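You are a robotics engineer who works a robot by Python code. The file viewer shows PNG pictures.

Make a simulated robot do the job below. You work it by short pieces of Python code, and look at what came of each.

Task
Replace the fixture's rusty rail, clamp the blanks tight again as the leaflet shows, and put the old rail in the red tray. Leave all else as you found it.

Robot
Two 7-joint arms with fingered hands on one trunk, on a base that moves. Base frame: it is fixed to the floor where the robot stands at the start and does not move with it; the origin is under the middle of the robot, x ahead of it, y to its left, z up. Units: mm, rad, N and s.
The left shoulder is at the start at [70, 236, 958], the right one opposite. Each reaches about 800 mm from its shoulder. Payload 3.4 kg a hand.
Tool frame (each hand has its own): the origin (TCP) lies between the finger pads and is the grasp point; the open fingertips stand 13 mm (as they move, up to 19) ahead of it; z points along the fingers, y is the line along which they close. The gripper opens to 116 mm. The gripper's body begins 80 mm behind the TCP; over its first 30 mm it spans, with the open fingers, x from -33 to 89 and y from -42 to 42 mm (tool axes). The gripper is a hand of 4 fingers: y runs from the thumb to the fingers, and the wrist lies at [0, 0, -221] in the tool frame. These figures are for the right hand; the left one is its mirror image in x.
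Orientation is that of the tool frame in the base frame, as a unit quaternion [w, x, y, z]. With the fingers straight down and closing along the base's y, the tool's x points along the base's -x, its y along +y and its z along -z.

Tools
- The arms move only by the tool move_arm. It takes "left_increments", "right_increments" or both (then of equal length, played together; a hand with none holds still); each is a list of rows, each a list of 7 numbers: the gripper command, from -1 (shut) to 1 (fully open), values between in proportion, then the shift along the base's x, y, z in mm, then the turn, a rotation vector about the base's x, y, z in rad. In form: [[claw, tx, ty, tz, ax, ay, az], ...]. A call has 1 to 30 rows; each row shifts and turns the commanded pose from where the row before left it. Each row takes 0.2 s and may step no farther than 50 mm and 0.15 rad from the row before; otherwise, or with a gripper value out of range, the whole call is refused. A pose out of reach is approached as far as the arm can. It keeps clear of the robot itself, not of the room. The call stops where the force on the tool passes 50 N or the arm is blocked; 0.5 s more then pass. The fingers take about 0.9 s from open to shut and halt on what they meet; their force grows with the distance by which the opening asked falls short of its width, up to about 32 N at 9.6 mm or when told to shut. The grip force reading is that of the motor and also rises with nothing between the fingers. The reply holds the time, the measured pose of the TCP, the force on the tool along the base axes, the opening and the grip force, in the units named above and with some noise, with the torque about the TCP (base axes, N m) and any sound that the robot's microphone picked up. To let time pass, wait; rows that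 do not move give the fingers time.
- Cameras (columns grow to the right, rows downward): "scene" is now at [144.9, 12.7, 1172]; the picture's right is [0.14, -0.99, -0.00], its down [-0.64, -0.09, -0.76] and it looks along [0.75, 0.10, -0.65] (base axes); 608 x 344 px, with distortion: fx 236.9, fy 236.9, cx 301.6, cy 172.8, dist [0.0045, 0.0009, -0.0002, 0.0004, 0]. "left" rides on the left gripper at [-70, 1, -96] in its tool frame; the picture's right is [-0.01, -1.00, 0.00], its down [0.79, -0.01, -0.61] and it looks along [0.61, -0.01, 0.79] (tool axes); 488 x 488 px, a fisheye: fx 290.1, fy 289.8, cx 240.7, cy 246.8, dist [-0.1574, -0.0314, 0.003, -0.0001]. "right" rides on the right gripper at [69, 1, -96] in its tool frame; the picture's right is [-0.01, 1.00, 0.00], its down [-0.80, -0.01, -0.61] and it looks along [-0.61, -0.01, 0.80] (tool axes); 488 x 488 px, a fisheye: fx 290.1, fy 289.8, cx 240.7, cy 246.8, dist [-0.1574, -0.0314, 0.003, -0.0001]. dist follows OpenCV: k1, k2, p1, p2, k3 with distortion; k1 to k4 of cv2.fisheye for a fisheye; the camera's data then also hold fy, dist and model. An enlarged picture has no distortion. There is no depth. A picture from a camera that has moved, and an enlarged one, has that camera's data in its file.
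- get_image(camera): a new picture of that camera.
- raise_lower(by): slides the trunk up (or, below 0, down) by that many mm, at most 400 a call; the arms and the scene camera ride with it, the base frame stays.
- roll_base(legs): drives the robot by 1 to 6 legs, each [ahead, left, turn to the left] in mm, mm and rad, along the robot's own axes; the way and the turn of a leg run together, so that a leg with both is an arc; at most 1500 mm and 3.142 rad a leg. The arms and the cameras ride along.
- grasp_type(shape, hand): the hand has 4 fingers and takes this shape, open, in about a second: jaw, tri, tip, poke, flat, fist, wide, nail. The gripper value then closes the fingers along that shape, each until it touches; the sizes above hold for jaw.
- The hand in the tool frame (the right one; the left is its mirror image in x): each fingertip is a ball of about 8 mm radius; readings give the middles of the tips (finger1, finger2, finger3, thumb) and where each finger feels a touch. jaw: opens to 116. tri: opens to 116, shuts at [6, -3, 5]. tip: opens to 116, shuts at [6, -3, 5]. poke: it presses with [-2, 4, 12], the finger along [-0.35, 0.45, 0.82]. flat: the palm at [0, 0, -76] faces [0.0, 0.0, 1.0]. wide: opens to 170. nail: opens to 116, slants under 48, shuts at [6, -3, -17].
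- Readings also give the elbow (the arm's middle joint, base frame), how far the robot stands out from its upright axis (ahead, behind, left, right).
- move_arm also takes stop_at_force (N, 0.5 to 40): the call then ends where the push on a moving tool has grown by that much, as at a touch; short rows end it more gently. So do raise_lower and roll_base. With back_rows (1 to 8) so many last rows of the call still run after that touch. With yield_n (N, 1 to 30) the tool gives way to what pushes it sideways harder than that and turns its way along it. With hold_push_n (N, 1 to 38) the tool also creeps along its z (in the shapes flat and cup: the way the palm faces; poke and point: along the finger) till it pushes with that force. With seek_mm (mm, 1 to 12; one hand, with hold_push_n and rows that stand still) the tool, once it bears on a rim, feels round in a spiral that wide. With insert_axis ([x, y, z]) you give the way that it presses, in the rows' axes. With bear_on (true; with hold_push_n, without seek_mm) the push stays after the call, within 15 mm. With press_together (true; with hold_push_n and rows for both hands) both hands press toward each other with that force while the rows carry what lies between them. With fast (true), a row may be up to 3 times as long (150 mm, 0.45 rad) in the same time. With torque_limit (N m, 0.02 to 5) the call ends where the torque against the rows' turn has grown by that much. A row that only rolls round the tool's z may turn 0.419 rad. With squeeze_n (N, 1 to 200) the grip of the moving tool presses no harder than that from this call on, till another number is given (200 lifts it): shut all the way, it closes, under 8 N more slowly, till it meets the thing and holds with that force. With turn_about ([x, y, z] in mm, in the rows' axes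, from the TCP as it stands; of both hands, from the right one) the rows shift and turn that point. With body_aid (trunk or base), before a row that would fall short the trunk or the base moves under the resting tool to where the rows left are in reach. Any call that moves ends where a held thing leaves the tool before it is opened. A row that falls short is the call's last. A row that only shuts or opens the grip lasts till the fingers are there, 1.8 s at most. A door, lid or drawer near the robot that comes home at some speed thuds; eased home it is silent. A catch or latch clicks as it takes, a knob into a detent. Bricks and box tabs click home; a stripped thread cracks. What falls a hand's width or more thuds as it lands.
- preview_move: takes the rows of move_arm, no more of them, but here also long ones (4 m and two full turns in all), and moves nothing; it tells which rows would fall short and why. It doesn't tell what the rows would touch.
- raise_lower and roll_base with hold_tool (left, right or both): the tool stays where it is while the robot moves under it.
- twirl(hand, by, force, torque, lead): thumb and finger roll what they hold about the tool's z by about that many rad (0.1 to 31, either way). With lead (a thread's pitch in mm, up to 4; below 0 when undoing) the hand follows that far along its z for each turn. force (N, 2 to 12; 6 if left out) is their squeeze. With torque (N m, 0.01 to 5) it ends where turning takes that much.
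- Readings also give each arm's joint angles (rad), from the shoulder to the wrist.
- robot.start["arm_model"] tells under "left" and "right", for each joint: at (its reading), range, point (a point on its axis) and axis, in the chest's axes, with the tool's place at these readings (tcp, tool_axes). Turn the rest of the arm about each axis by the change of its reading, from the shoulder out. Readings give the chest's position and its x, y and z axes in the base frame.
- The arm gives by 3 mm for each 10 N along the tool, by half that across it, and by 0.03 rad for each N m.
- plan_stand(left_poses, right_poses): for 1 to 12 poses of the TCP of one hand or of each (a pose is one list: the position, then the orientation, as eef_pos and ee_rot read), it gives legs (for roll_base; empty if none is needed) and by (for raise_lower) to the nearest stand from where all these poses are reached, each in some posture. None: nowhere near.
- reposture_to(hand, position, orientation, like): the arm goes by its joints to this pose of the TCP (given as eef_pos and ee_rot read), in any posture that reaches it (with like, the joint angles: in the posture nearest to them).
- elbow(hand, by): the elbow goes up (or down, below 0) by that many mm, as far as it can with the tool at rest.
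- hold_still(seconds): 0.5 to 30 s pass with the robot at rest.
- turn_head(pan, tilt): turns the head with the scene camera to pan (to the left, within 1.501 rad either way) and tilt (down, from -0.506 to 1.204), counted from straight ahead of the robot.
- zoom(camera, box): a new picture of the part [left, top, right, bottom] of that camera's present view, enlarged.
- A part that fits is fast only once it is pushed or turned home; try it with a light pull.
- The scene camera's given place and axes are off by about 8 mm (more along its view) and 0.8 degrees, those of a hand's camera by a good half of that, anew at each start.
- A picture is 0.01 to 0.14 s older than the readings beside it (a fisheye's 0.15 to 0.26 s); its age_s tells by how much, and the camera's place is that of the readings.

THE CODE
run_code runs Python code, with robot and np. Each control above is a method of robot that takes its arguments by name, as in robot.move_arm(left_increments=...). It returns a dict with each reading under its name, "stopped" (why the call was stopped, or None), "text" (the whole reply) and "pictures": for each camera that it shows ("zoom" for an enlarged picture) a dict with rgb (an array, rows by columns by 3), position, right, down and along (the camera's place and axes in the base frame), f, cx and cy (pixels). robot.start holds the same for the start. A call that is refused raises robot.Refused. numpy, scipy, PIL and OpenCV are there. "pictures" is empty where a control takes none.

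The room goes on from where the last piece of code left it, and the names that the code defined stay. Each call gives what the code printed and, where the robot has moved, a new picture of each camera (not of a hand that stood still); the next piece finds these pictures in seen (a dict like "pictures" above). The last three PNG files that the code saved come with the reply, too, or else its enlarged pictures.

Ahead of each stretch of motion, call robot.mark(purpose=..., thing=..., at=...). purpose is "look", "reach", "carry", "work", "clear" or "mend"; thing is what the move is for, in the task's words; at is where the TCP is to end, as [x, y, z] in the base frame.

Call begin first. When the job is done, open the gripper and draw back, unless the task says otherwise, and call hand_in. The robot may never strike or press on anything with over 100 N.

Request:
begin()

```text
The code runs in /workdir/runs/start0.
time_s: 0.0
left_eef_pos: [478.2, 246.0, 1103.8]
left_ee_rot: [0.0, 0.0, 1.0, 0.0]
left_ft_force: [-0.3, 0.3, -0.1]
left_torque: [0.01, -0.01, 0.01]
left_grip_width: 115.8
left_grip_force: 0.0
left_shape: jaw
left_fingertips: [[-18.9, 66.5, 5.2], [19.8, 66.3, 5.5], [19.5, -65.7, 5.0], [-18.6, -65.6, 5.3]]
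left_joint angles: [2.621, 0.351, -2.356, 0.859, -0.67, 2.009, -1.258]
left_elbow: [217.5, 309.3, 1175.3]
right_eef_pos: [434.1, -189.9, 1096.2]
right_ee_rot: [0.0, 0.001, 1.0, 0.001]
right_ft_force: [0.3, 0.6, 0.5]
right_torque: [-0.04, -0.02, -0.01]
right_grip_width: 116.2
right_grip_force: 0.2
right_shape: jaw
right_fingertips: [[18.6, 66.1, 5.3], [-19.4, 66.6, 5.5], [-19.2, -65.0, 4.4], [19.2, -65.7, 5.5]]
right_joint angles: [2.606, 0.48, -2.011, 1.173, 2.368, -2.011, -0.902]
right_elbow: [209.0, -341.0, 1173.3]
trunk travel left (down, up): [-465.0, 475.0]
robot x, y, heading: [0.8, 4.3, 0.001]
stands out: [575.0, 263.0, 384.0, 415.0]
chest position: [1.8, 1.0, 957.5]
chest axes: [[1.0, 0.0, -0.0026], [0.0, 1.0, 0.0], [0.0026, 0.0, 1.0]]
head pan, tilt: [0.136, 0.703]
at 0 s; pictures: scene, right, left
```

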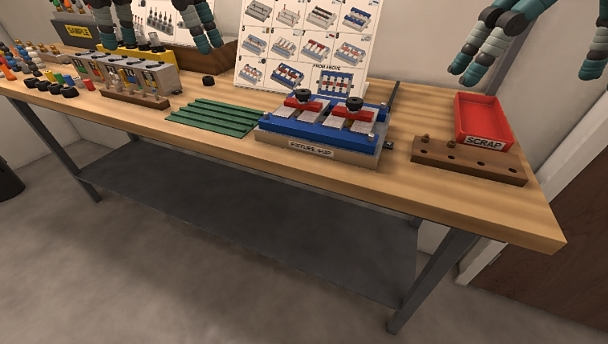

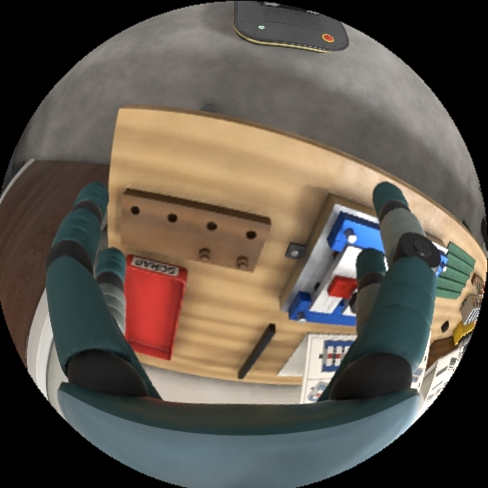

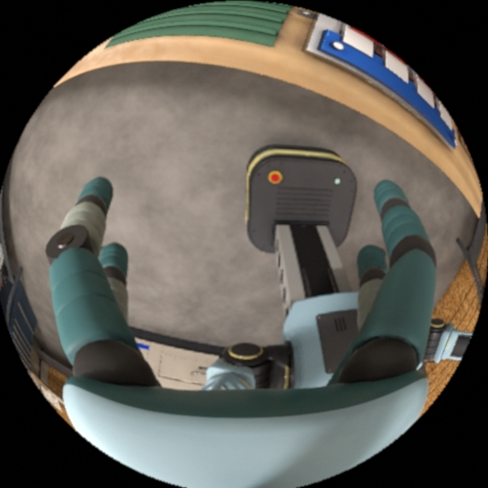

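```python
from PIL import Image
import cv2
def save(p,name):
    Image.fromarray(p['rgb']).save(name)
r=robot.zoom(camera='scene',box=[230,0,385,100]); save(r['pictures']['zoom'],'z1.png')
print(r['text'])
print({k:v for k,v in r['pictures']['zoom'].items() if k!='rgb'}, r['pictures']['zoom']['rgb'].shape)
r=robot.zoom(camera='scene',box=[245,75,415,180]); save(r['pictures']['zoom'],'z2.png')
r=robot.zoom(camera='scene',box=[380,70,560,200]); save(r['pictures']['zoom'],'z3.png')
print(robot.start.keys())
print(robot.start['arm_model'])
```

```text
3.47 times; it has an f, cx and cy of its own
{'position': array([ 144.9,   12.7, 1172. ]), 'right': array([ 1.361e-01, -9.907e-01, -3.000e-04]), 'down': array([-0.6429, -0.0881, -0.7608]), 'along': array([ 0.7537,  0.1038, -0.6489]), 'f': 822.2, 'cx': 283.6, 'cy': 597.7, 'age_s': 0.037} (346, 608, 3)
dict_keys(['stopped', 'text', 'time_s', 'left_eef_pos', 'left_ee_rot', 'left_ft_force', 'left_torque', 'left_grip_width', 'left_grip_force', 'left_shape', 'left_fingertips', 'left_joint angles', 'left_elbow', 'right_eef_pos', 'right_ee_rot', 'right_ft_force', 'right_torque', 'right_grip_width', 'right_grip_force', 'right_shape', 'right_fingertips', 'right_joint angles', 'right_elbow', 'trunk travel left (down, up)', 'robot x, y, heading', 'stands out', 'chest position', 'chest axes', 'head pan, tilt', 'pictures', 'arm_model'])
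{'left': {'at': [2.62131, 0.35064, -2.35654, 0.85818, -0.6709, 2.00922, -1.25873], 'range': [[-1.15192, 2.96706], [-0.40143, 2.56563], [-2.56563, 2.56563], [0.03491, 2.51327], [-2.86234, 2.86234], [-2.00713, 2.00713], [-3.00197, 3.00197]], 'point': [[67.5, 169.2, 0.3], [67.5, 236.1, 0.3], [105.7, 264.2, 67.2], [215.7, 311.0, 219.5], [295.5, 303.9, 281.4], [473.0, 246.6, 369.8], [473.2, 246.6, 314.8]], 'axis': [[0.0, -1.0, 0.0], [-0.869, 0.0, 0.4949], [-0.4648, -0.3435, -0.8161], [0.494, 0.6643, -0.5609], [-0.8599, 0.2777, -0.4284], [0.3068, 0.9518, 0.0011], [-0.0045, 0.0003, 1.0]], 'slides': [False, False, False, False, False, False, False], 'tcp': [474.0, 246.5, 148.4], 'tool_axes': [[-1.0, -0.0003, -0.0045], [-0.0003, 1.0, -0.0003], [0.0045, -0.0003, -1.0]]}, 'right': {'at': [2.60613, 0.48031, -2.01114, 1.17251, 2.36841, -2.01027, -0.90303], 'range': [[-1.15192, 2.96706], [-0.40143, 2.56563], [-2.56563, 2.56563], [0.03491, 2.51327], [-2.86234, 2.86234], [-2.00713, 2.00713], [-3.00197, 3.00197]], 'point': [[67.5, -169.2, 0.3], [67.5, -236.1, 0.3], [104.5, -274.0, 62.9], [207.4, -339.5, 213.3], [281.7, -306.2, 273.5], [428.0, -190.6, 361.9], [428.2, -190.6, 306.9]], 'axis': [[0.0, -1.0, 0.0], [0.8614, 0.0, -0.508], [0.4505, -0.4621, 0.7639], [-0.6791, 0.378, 0.6292], [0.7089, 0.5602, 0.4285], [0.6191, -0.7853, 0.0025], [0.0043, 0.0002, -1.0]], 'slides': [False, False, False, False, False, False, False], 'tcp': [428.9, -190.6, 140.5], 'tool_axes': [[-1.0, 0.0001, -0.0043], [0.0001, 1.0, 0.0002], [0.0043, 0.0002, -1.0]]}}
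at 0 s; pictures: z1.png, z2.png, z3.png
```

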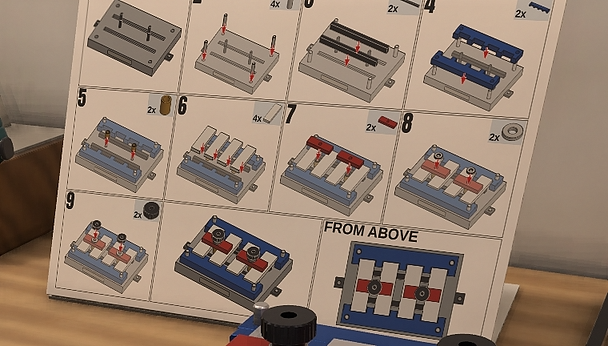

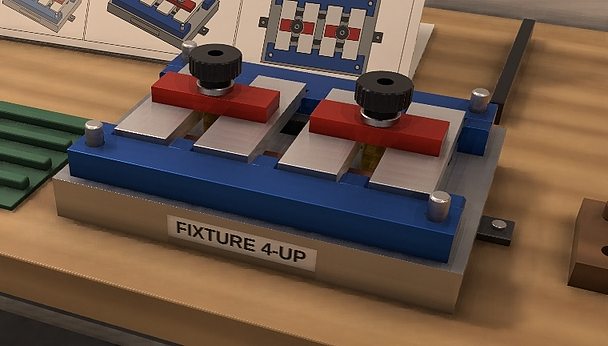

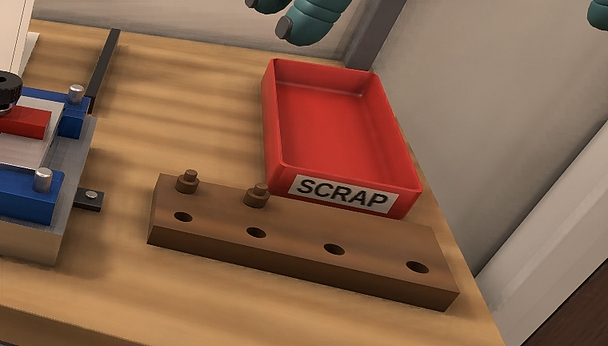

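```python
robot.mark(purpose='look',thing='leaflet',at=[434,-190,1096])
r=robot.turn_head(pan=0.1,tilt=0.45)
r=robot.get_image(camera='scene'); save(r['pictures']['scene'],'s.png')
print({k:v for k,v in r['pictures']['scene'].items() if k!='rgb'})
```

```text
{'position': array([ 153.9,   10. , 1196.7]), 'right': array([ 9.800e-02, -9.952e-01, -2.000e-04]), 'down': array([-0.4353, -0.0427, -0.8993]), 'along': array([ 0.8949,  0.0882, -0.4374]), 'f': 236.9, 'cx': 301.6, 'cy': 172.8, 'fy': 236.9, 'dist': array([ 0.0045,  0.0009, -0.0002,  0.0004,  0.    ]), 'model': 'radial', 'age_s': 0.035}
at 1 s; pictures: scene, s.png
```

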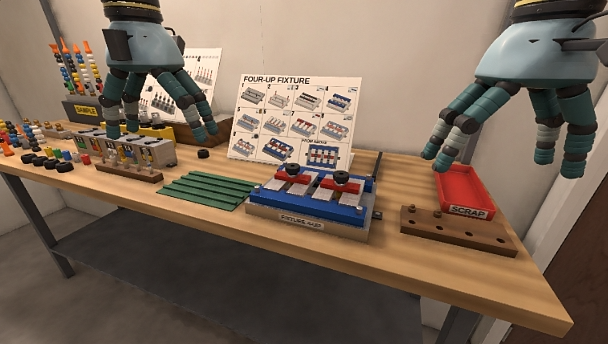

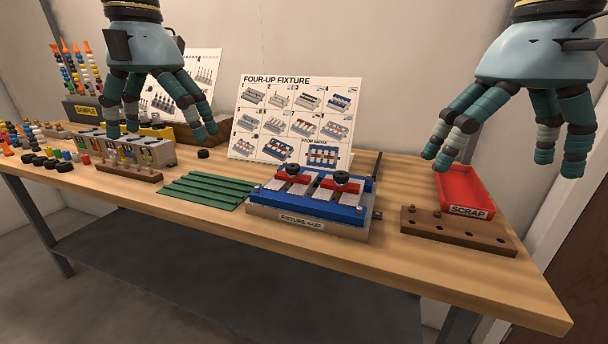

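```python
def zoom(cam,box,name=None):
    r=robot.zoom(camera=cam,box=box); p=r['pictures']['zoom']
    if name: save(p,name)
    return p
def zoom_up(cam,box,name,s=2):
    p=zoom(cam,box); 
    im=cv2.resize(p['rgb'],None,fx=s,fy=s,interpolation=cv2.INTER_CUBIC)
    Image.fromarray(im).save(name); return p
zoom_up('scene',[232,68,305,115],'z1.png')
zoom_up('scene',[292,72,365,119],'z2.png')
zoom_up('scene',[226,104,299,165],'z3.png')
```

```text
at 1 s; pictures: z1.png, z2.png, z3.png
```

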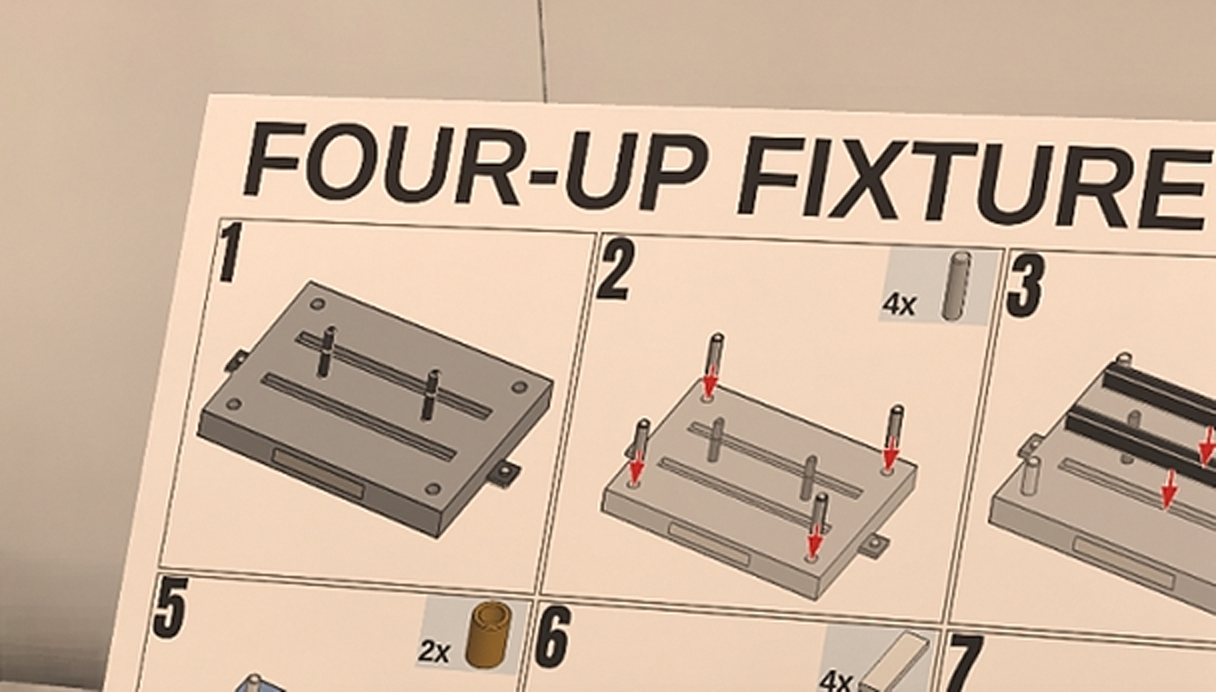

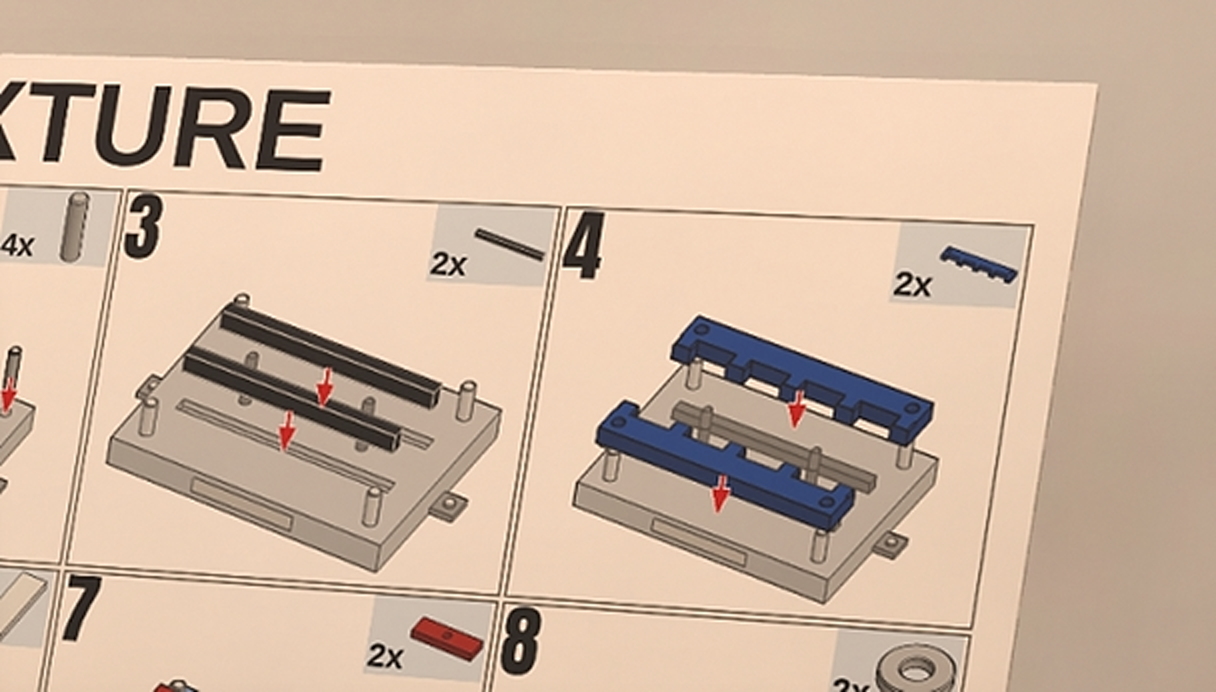

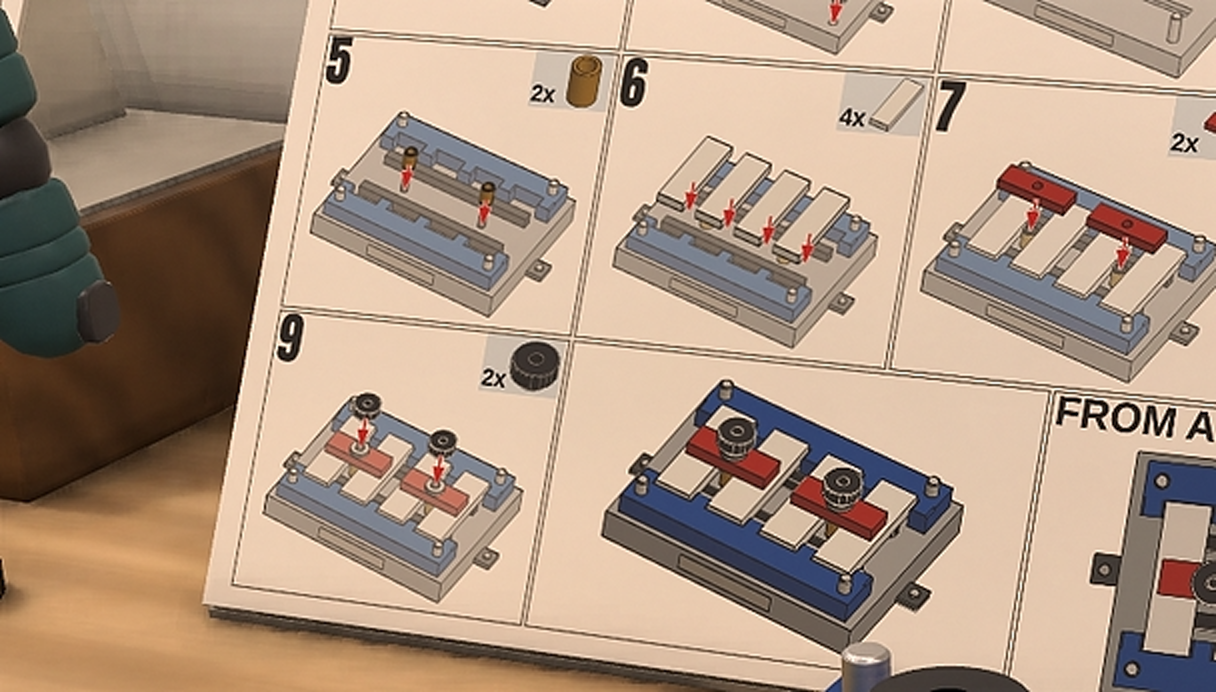

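```python
zoom_up('scene',[285,108,365,172],'z1.png')
zoom_up('scene',[240,158,330,225],'z2.png')
zoom_up('scene',[300,158,390,245],'z3.png')
```

```text
at 1 s; pictures: z1.png, z2.png, z3.png
```

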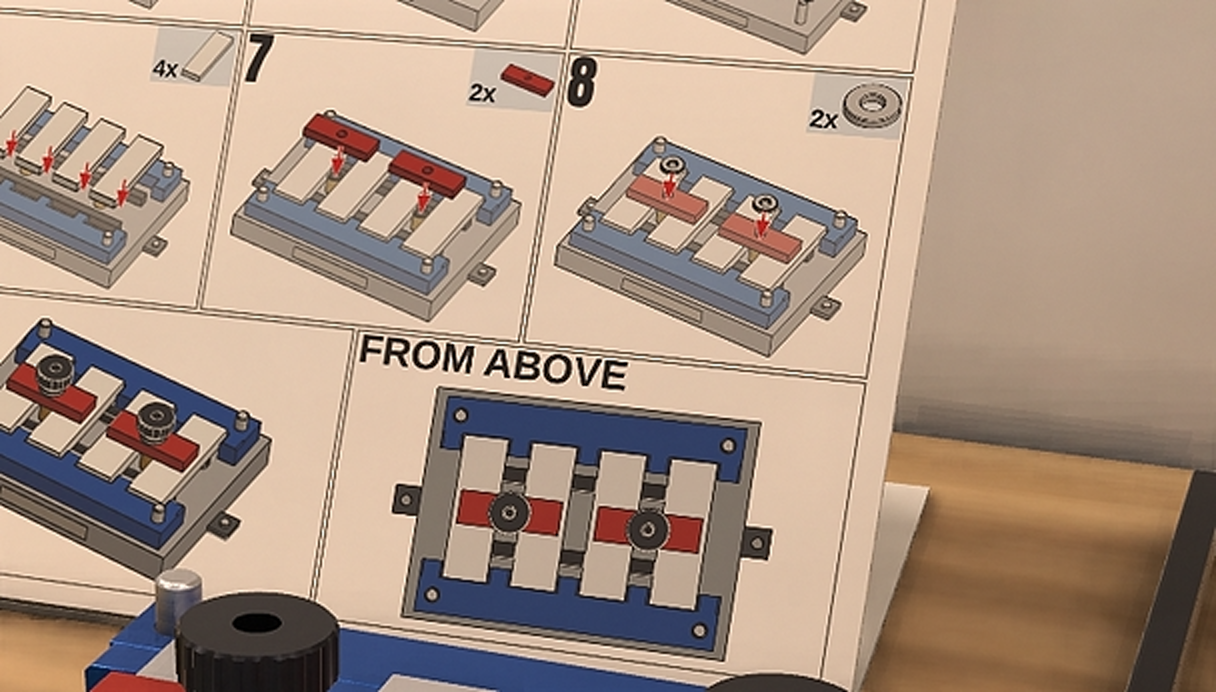

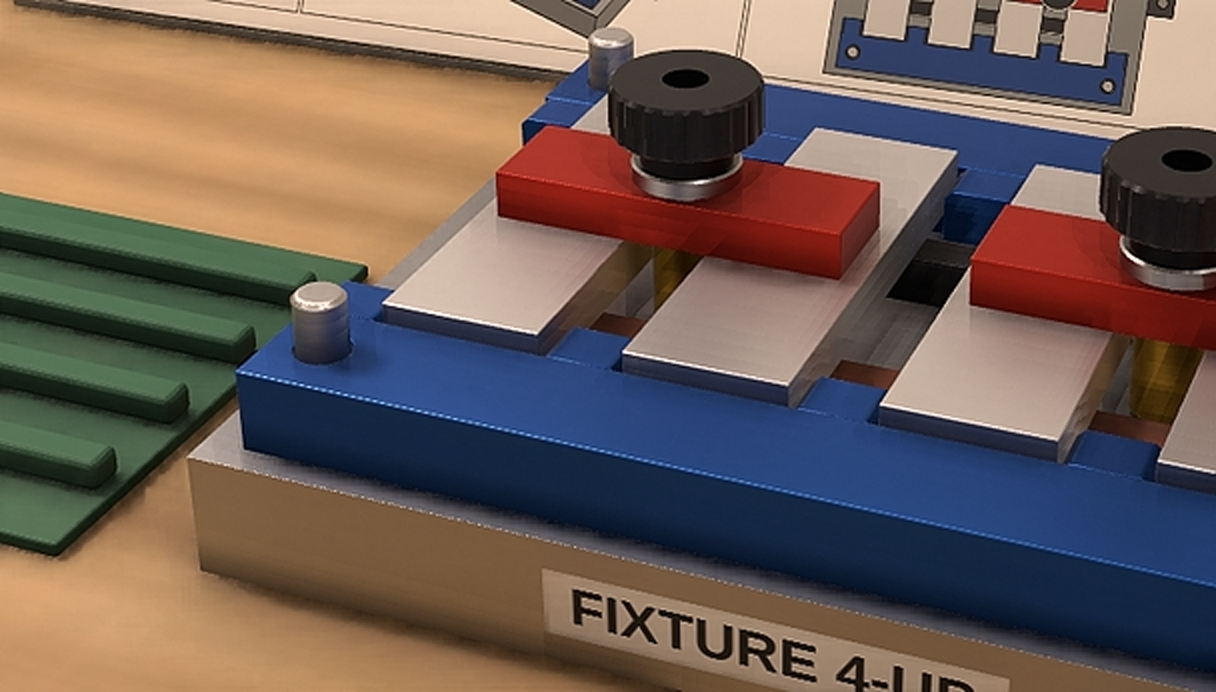

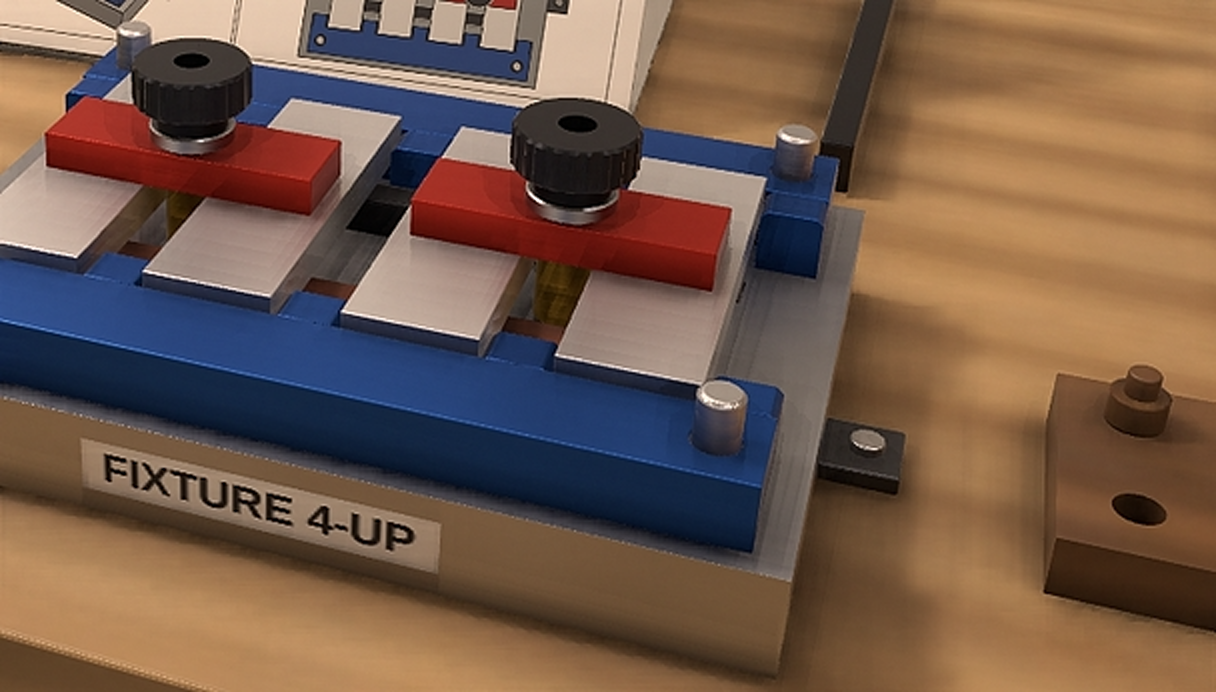

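```python
S0=robot.start['pictures']
S1=robot.get_image(camera='scene')['pictures']['scene']
zoom_up('scene',[140,135,270,225],'z1.png')
zoom_up('scene',[360,135,530,265],'z2.png')
zoom_up('right',[220,170,420,400],'z3.png')
for k,p in S0.items(): print(k,{a:b for a,b in p.items() if a!='rgb'})
```

```text
scene {'position': array([ 144.9,   12.7, 1172. ]), 'right': array([ 1.361e-01, -9.907e-01, -3.000e-04]), 'down': array([-0.6429, -0.0881, -0.7608]), 'along': array([ 0.7537,  0.1038, -0.6489]), 'f': 236.9, 'cx': 301.6, 'cy': 172.8, 'fy': 236.9, 'dist': array([ 0.0045,  0.0009, -0.0002,  0.0004,  0.    ]), 'model': 'radial', 'age_s': 0.037}
right {'position': array([ 363.8, -188.8, 1191.7]), 'right': array([ 0.008 ,  1.    , -0.0011]), 'down': array([ 0.7955, -0.0056,  0.606 ]), 'along': array([ 0.606 , -0.0058, -0.7955]), 'f': 290.1, 'cx': 240.7, 'cy': 246.8, 'fy': 289.8, 'dist': array([-1.574e-01, -3.140e-02,  3.000e-03, -1.000e-04]), 'model': 'fisheye', 'age_s': 0.193}
left {'position': array([ 548.7,  247.2, 1199.8]), 'right': array([ 9.5e-03, -1.0e+00, -4.0e-04]), 'down': array([-0.7946, -0.0079,  0.6071]), 'along': array([-0.6071, -0.0054, -0.7946]), 'f': 290.1, 'cx': 240.7, 'cy': 246.8, 'fy': 289.8, 'dist': array([-1.574e-01, -3.140e-02,  3.000e-03, -1.000e-04]), 'model': 'fisheye', 'age_s': 0.212}
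at 1 s; pictures: z1.png, z2.png, z3.png
```

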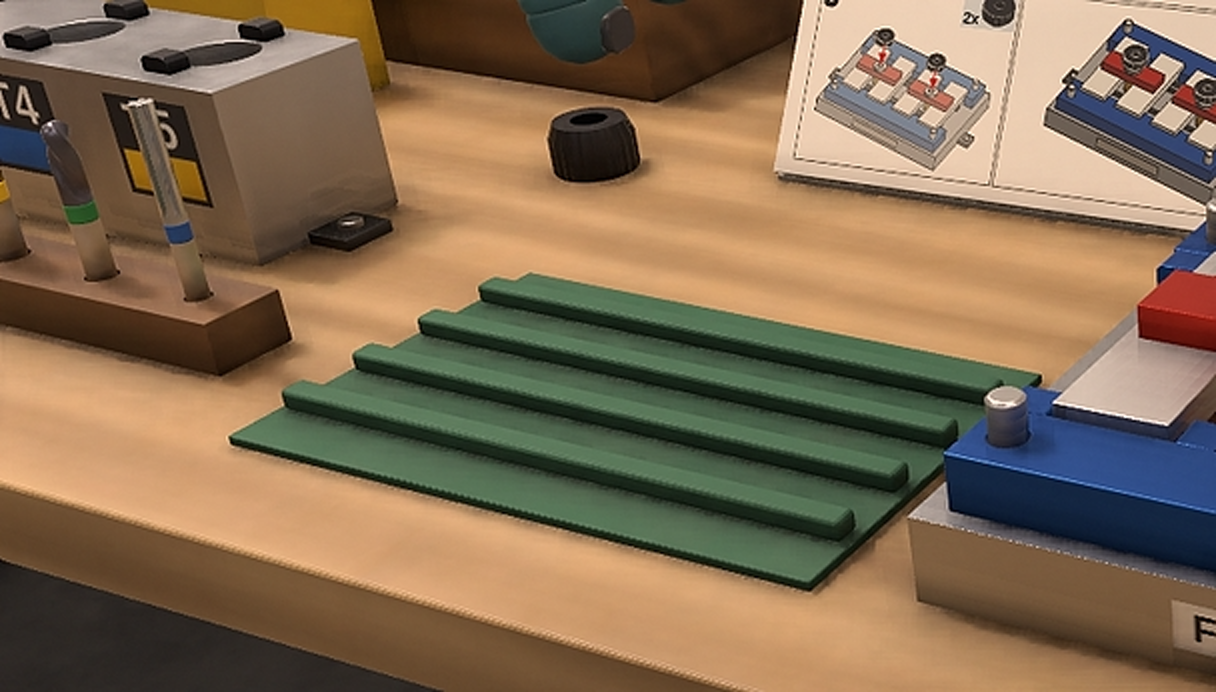

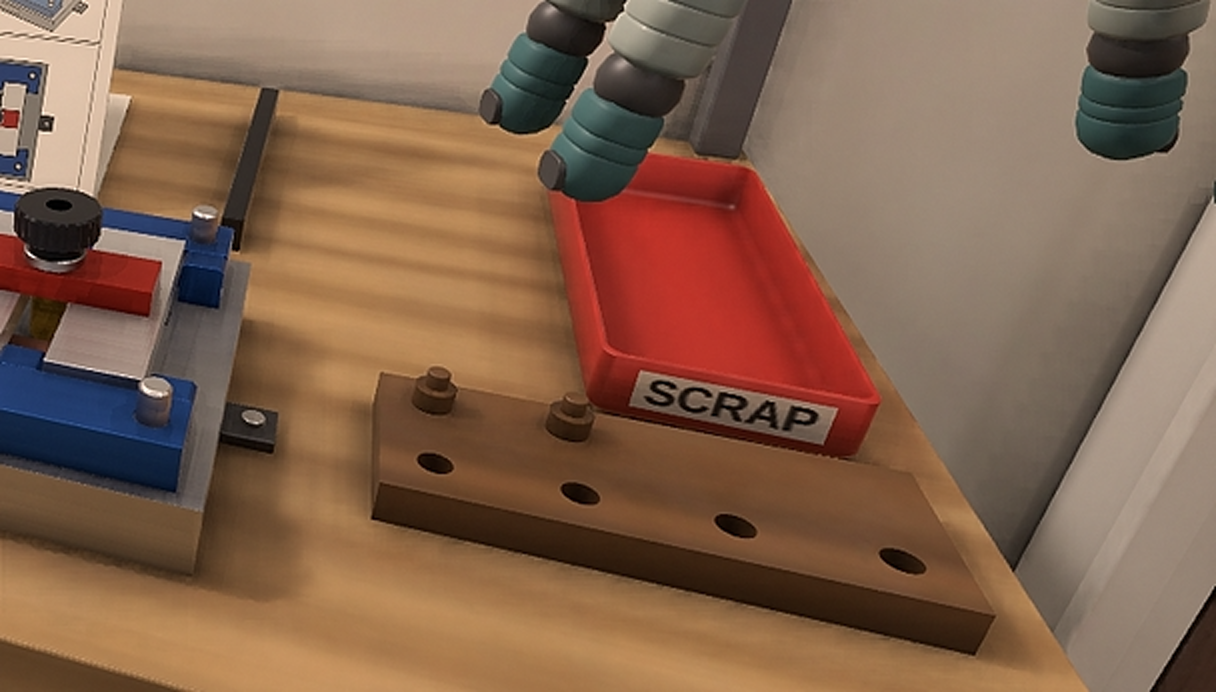

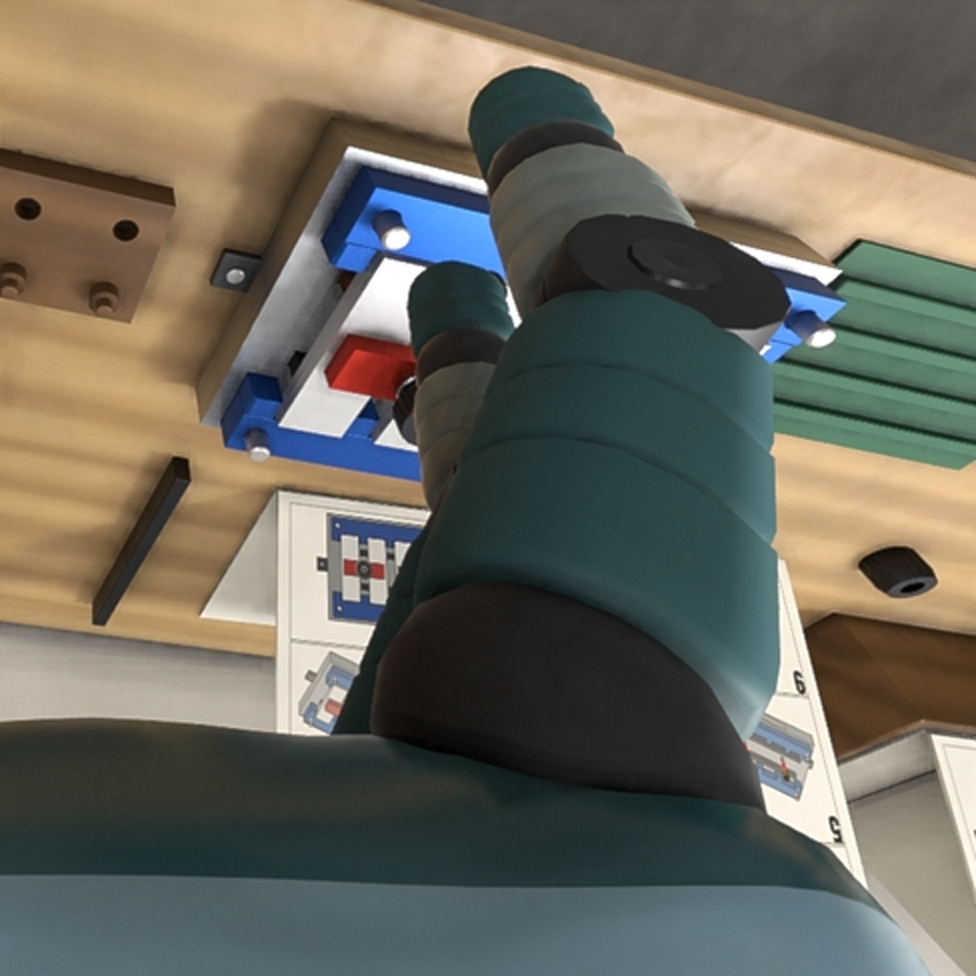

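```python
import pickle
from scipy.spatial.transform import Rotation as Rot
from scipy.optimize import least_squares
PIC={}
def Z(cam,box,key,s=2,grid=False):
    p=zoom(cam,box); p=dict(p); p['s']=s; p['cam']=cam; PIC[key]=p
    im=cv2.resize(p['rgb'],None,fx=s,fy=s,interpolation=cv2.INTER_CUBIC)
    Image.fromarray(im).save(key+'.png'); return p
def ray(p,u,v,scaled=True):
    if isinstance(p,str): p=PIC[p]
    s=p.get('s',1) if scaled else 1
    u=(u+0.5)/s-0.5; v=(v+0.5)/s-0.5
    x=(u-p['cx'])/p['f']; y=(v-p['cy'])/p.get('fy',p['f'])
    if p.get('model')=='fisheye':
        q=cv2.fisheye.undistortPoints(np.array([[[x,y]]],float),np.eye(3),np.array(p['dist'],float))[0,0]; x,y=q
    elif p.get('model')=='radial':
        q=cv2.undistortPoints(np.array([[[x,y]]],float),np.eye(3),np.array(p['dist'],float))[0,0]; x,y=q
    d=x*np.array(p['right'])+y*np.array(p['down'])+np.array(p['along'])
    return np.array(p['position'],float),d/np.linalg.norm(d)
def proj(p,X):
    if isinstance(p,str): p=PIC[p]
    s=p.get('s',1)
    d=np.array(X,float)-p['position']; c=np.array([d@p['right'],d@p['down'],d@p['along']])
    if p.get('model')=='fisheye':
        r=np.hypot(c[0],c[1]); th=np.arctan2(r,c[2]); k=p['dist']
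        td=th*(1+k[0]*th**2+k[1]*th**4+k[2]*th**6+k[3]*th**8); x,y=c[0]/r*td,c[1]/r*td
    else:
        x,y=c[0]/c[2],c[1]/c[2]
        if p.get('model')=='radial':
            k=p['dist']; r2=x*x+y*y; f=1+k[0]*r2+k[1]*r2*r2
            x,y=x*f+2*k[2]*x*y+k[3]*(r2+2*x*x), y*f+k[2]*(r2+2*y*y)+2*k[3]*x*y
    u=x*p['f']+p['cx']; v=y*p.get('fy',p['f'])+p['cy']
    return np.array([(u+0.5)*s-0.5,(v+0.5)*s-0.5])
def onz(p,u,v,z):
    o,d=ray(p,u,v); return o+d*(z-o[2])/d[2]
def tri(*obs):
    A=np.zeros((3,3)); b=np.zeros(3); R=[]
    for p,u,v in obs:
        o,d=ray(p,u,v); M=np.eye(3)-np.outer(d,d); A+=M; b+=M@o; R.append((o,M))
    X=np.linalg.solve(A,b); return X,[round(float(np.linalg.norm(M@(X-o))),1) for o,M in R]
np.set_printoptions(precision=2,suppress=True,linewidth=160)
Z('scene',[240,150,400,250],'a1')
Z('right',[220,170,420,400],'a2')
Z('right',[100,160,310,390],'a3')
for k in ['a1','a2','a3']: print(k,{a:b for a,b in PIC[k].items() if a!='rgb'})
```

```text
a1 {'position': array([ 153.9,   10. , 1196.7]), 'right': array([ 0.1, -1. , -0. ]), 'down': array([-0.44, -0.04, -0.9 ]), 'along': array([ 0.89,  0.09, -0.44]), 'f': 818.9, 'cx': 240.5, 'cy': 78.9, 'age_s': 0.035, 's': 2, 'cam': 'scene'}
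a2 {'position': array([ 364.1, -188.9, 1191.4]), 'right': array([ 0.01,  1.  , -0.  ]), 'down': array([ 0.8 , -0.01,  0.61]), 'along': array([ 0.61, -0.01, -0.8 ]), 'f': 355.8, 'cx': 49.3, 'cy': 129.0, 'age_s': 0.191, 's': 2, 'cam': 'right'}
a3 {'position': array([ 364.1, -188.9, 1191.4]), 'right': array([ 0.01,  1.  , -0.  ]), 'down': array([ 0.8 , -0.01,  0.61]), 'along': array([ 0.61, -0.01, -0.8 ]), 'f': 459.3, 'cx': 335.2, 'cy': 167.7, 'age_s': 0.191, 's': 2, 'cam': 'right'}
at 1 s; pictures: a1.png, a2.png, a3.png
```

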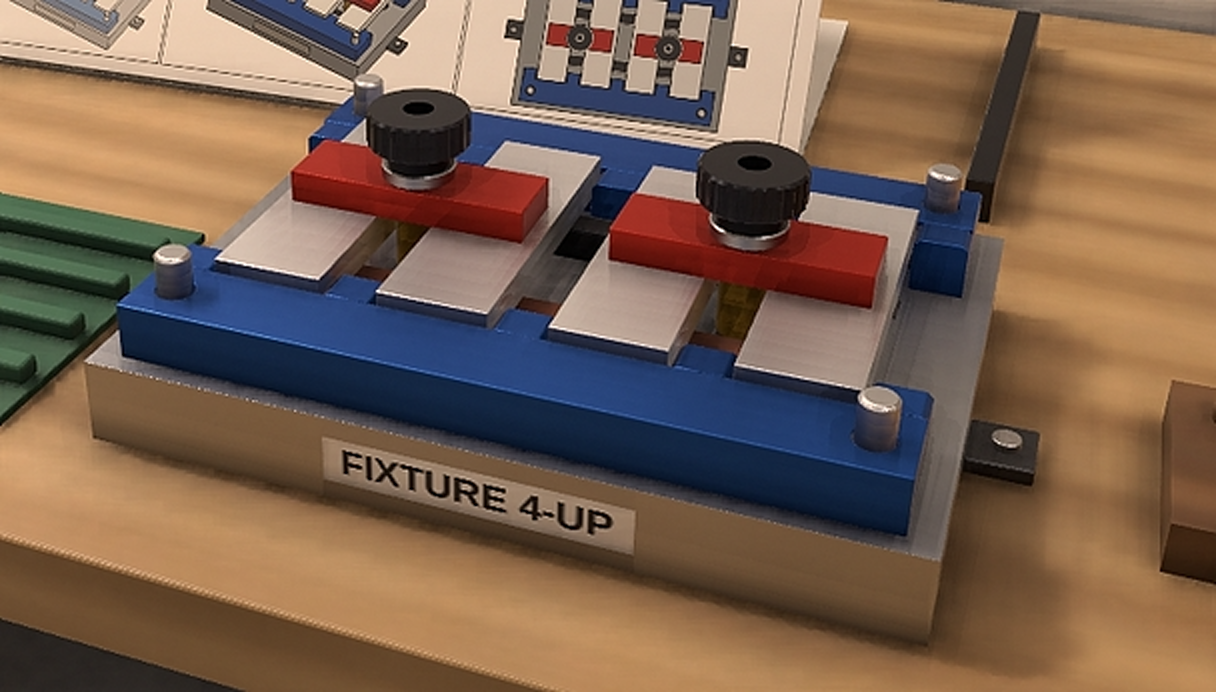

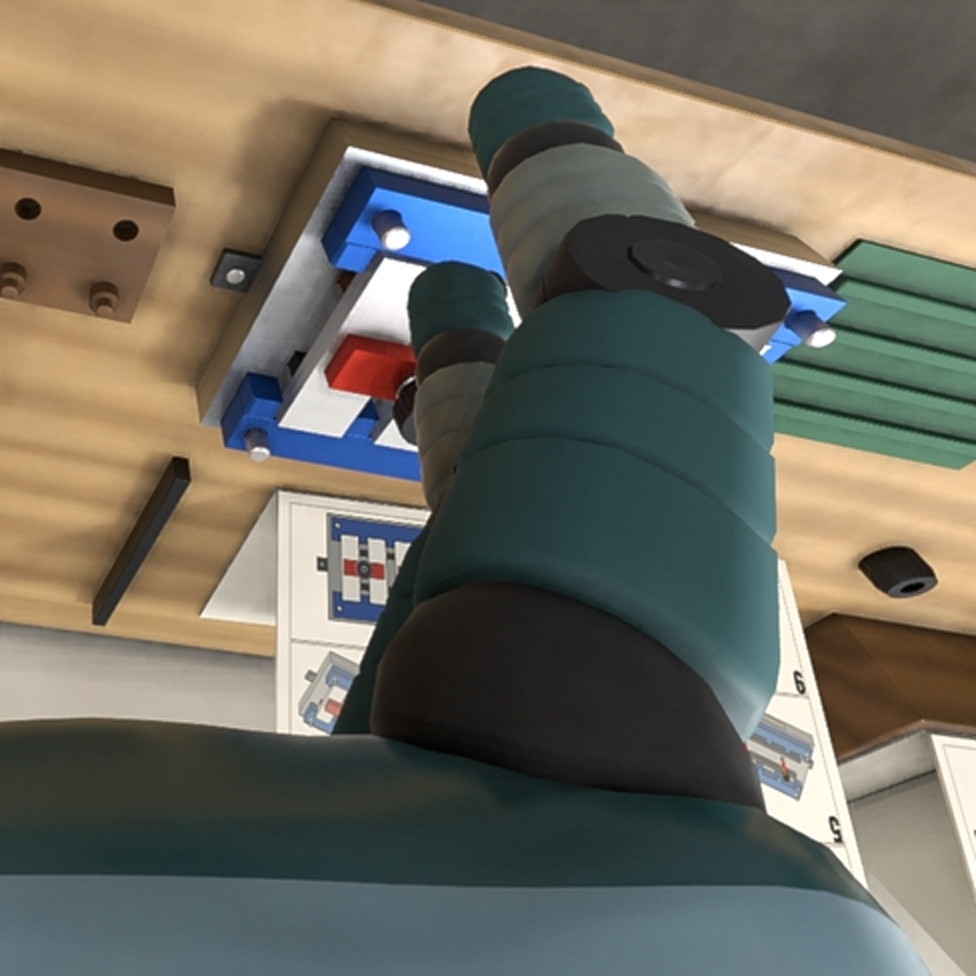

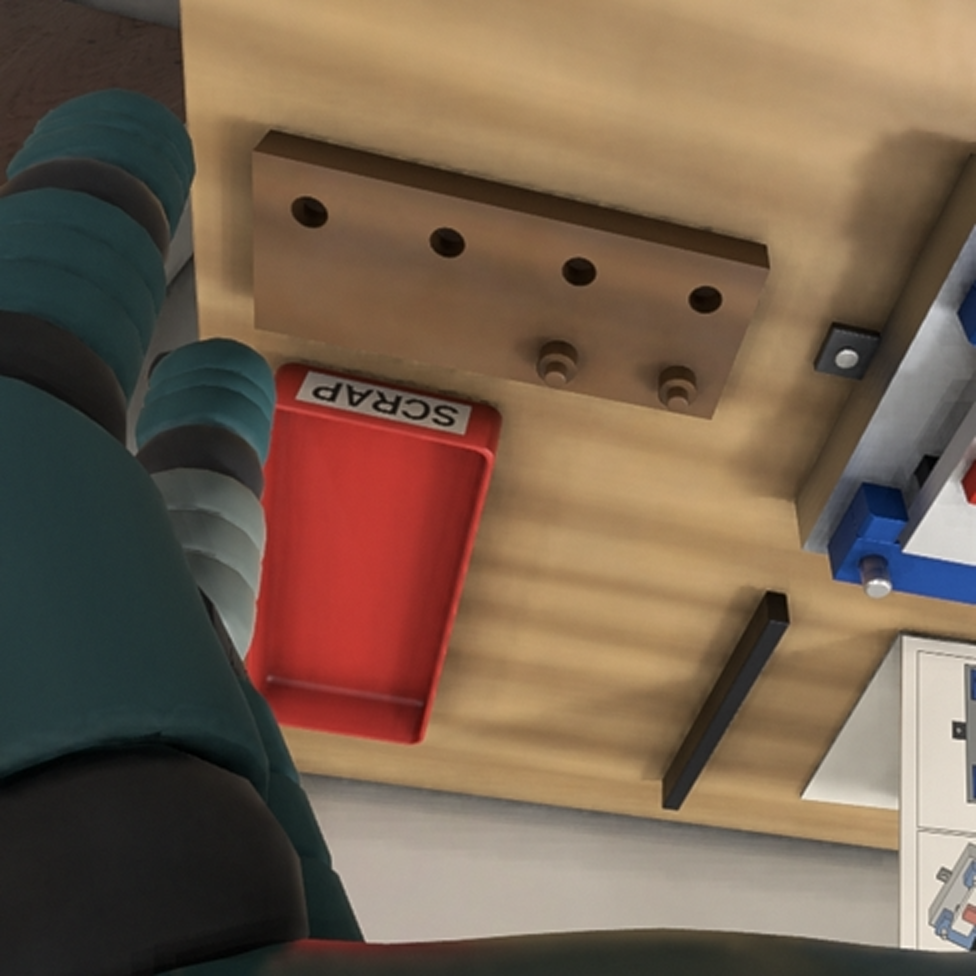

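```python
for n,o in dict(
 dFR=[('a1',879,398),('a2',396,238)],
 dFL=[('a1',172,253),('a2',823,337)],
 dBR=[('a1',944,172),('a2',260,453),('a3',878,586)],
 tab=[('a1',1006,438),('a2',235,275),('a3',847,358)],
 baseFRtop=[('a1',940,561),('a2',347,148)],
 baseFRbot=[('a1',930,645),('a2',333,118)],
 baseBRtop=[('a1',1003,239),('a2',201,424),('a3',804,549)],
 baseFLtop=[('a1',86,362),('a2',840,270)],
 railfar=[('a1',1029,12),('a2',99,624),('a3',672,808)],
 railnear=[('a1',981,183),('a2',183,478),('a3',780,622)],
 clampR=[('a1',876,271),('a2',333,385)],
).items():
    print(n,*tri(*o))
```

```text
dFR [544.92 -62.05 937.93] [1.5, 1.5]
dFL [602.12 154.61 941.03] [1.9, 1.9]
dBR [ 693.29 -102.08  937.88] [2.4, 1.4, 1.0]
tab [ 610.91 -116.16  881.54] [1.9, 0.7, 1.2]
baseFRtop [519.57 -78.94 902.94] [1.6, 1.6]
baseFRbot [517.69 -78.84 875.41] [2.1, 2.1]
baseBRtop [ 709.03 -129.83  903.89] [2.9, 1.4, 1.6]
baseFLtop [588.34 182.29 906.83] [1.9, 1.9]
railfar [ 982.03 -194.6   894.02] [3.4, 1.5, 1.9]
railnear [ 780.77 -135.5   892.15] [3.4, 1.0, 2.4]
clampR [641.01 -71.39 929.32] [6.2, 6.2]
at 1 s; pictures: none, as the robot has not moved
```

```python
PIC['s0']=dict(S0['scene']); PIC['s1']=dict(S1); PIC['r0']=dict(S0['right']); PIC['l0']=dict(S0['left'])
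for k in ['s0','s1']:
    Image.fromarray(cv2.resize(PIC[k]['rgb'],None,fx=2,fy=2,interpolation=cv2.INTER_CUBIC)).save(k+'.png'); PIC[k]['s']=2
Z('left',[200,120,400,340],'l1')
```

```text
at 1 s; pictures: s0.png, s1.png, l1.png
```

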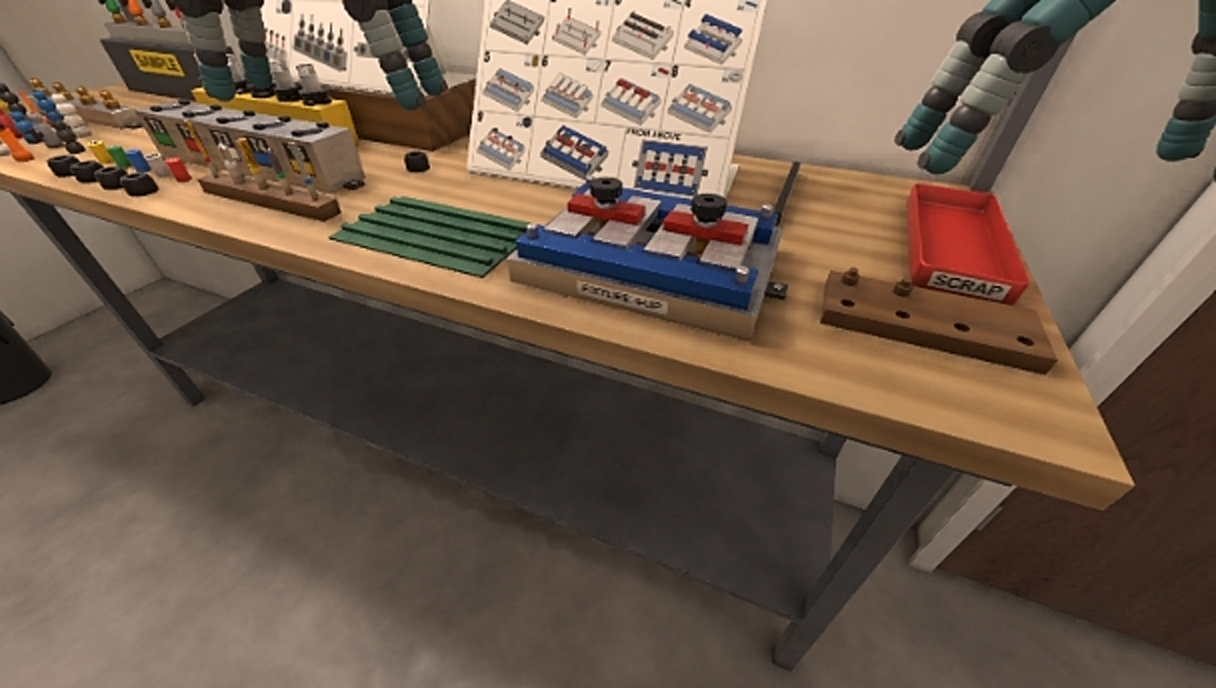

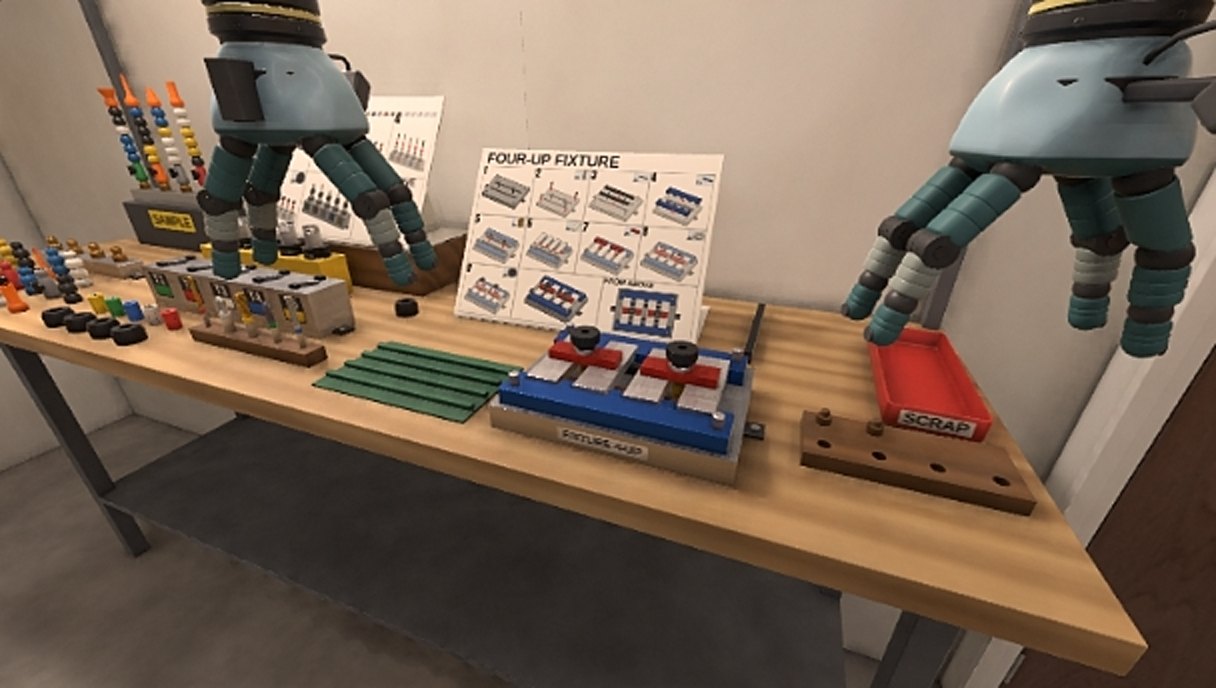

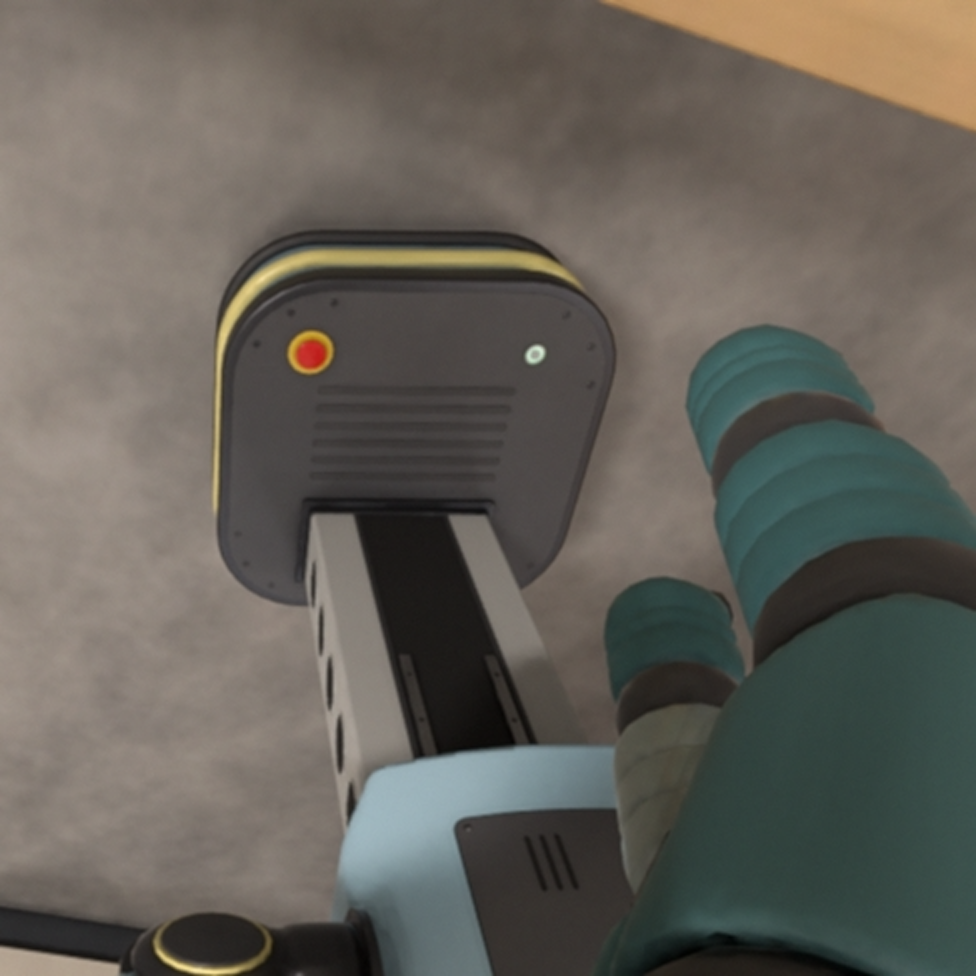

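```python
TH=np.radians(-14.8); FO=np.array([647.5,26.5,0])
def Rz(a): return np.array([[np.cos(a),-np.sin(a),0],[np.sin(a),np.cos(a),0],[0,0,1]])
def toF(X): return Rz(-TH)@(np.array(X,float)-FO)
def fromF(x): return Rz(TH)@np.array(x,float)+FO
for n,(k,u,v,z) in dict(edgeR=('s0',1133,484,876),edgeM=('s0',600,338,876),edgeL=('s0',100,198,876),legR=('s0',783,668,0),legL=('s0',196,403,0),
  matFL=('s1',313,386,878),matFR=('s1',466,421,878),matBL=('s1',385,343,878),blkFL=('s1',801,465,876),blkFR=('s1',1031,514,876),trayFR=('s1',983,440,876),
  leafL=('s1',455,318,876),leafTL=('s1',484,149,1100),nut=('s1',406,312,876),base=('l1',410,232,30),basetop=('l1',410,270,200)).items():
    X=onz(k,u,v,z); print(n,X,toF(X))
for z in [100,150,200,250]: print(z,toF(onz('s0',795,615,z)),toF(onz('s0',153,353,z)))
print(toF([880,-165,885]))
print(tri(('s1',825,413),('a3',678,396)), tri(('s1',876,425),('a3',557,374)))
```

```text
edgeR [ 389.68 -334.33  876.  ] [-157.1  -414.72  876.  ]
edgeM [500.36  65.32 876.  ] [-152.17   -0.05  876.  ]
edgeL [725.87 858.59 876.  ] [-136.79  824.5   876.  ]
legR [ 516.79 -318.86   -0.  ] [ -38.15 -367.29   -0.  ]
legL [1031.78 1507.09    0.  ] [  -6.68 1529.63    0.  ]
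matFL [649.8  441.51 878.  ] [-103.79  401.83  878.  ]
matFR [592.55 213.85 878.  ] [-100.98  167.1   878.  ]
matBL [783.6  414.51 878.  ] [ 32.47 409.91 878.  ]
blkFL [ 553.76 -152.68  876.  ] [ -44.86 -197.18  876.  ]
blkFR [ 506.3  -338.07  876.  ] [ -43.39 -388.54  876.  ]
trayFR [ 616.31 -361.94  876.  ] [  69.07 -383.52  876.  ]
leafL [897.08 346.57 876.  ] [159.54 373.2  876.  ]
leafTL [1749.73  552.34 1100.  ] [ 931.33  789.95 1100.  ]
nut [915.78 445.78 876.  ] [152.28 473.9  876.  ]
base [199.97 -19.22  30.  ] [-421.01 -158.52   30.  ]
basetop [210.96  13.54 200.  ] [-418.74 -124.04  200.  ]
100 [  31.67 -360.07  100.  ] [  51.83 1749.68  100.  ]
150 [   7.69 -349.88  150.  ] [  26.91 1661.46  150.  ]
200 [ -16.28 -339.7   200.  ] [   1.99 1573.24  200.  ]
250 [ -40.26 -329.52  250.  ] [ -22.92 1485.02  250.  ]
[ 273.7  -125.76  885.  ]
(array([ 614.19, -189.  ,  902.23]), [1.1, 1.1]) (array([ 605.97, -239.84,  896.38]), [2.0, 2.0])
at 1 s; pictures: none, as the robot has not moved
```

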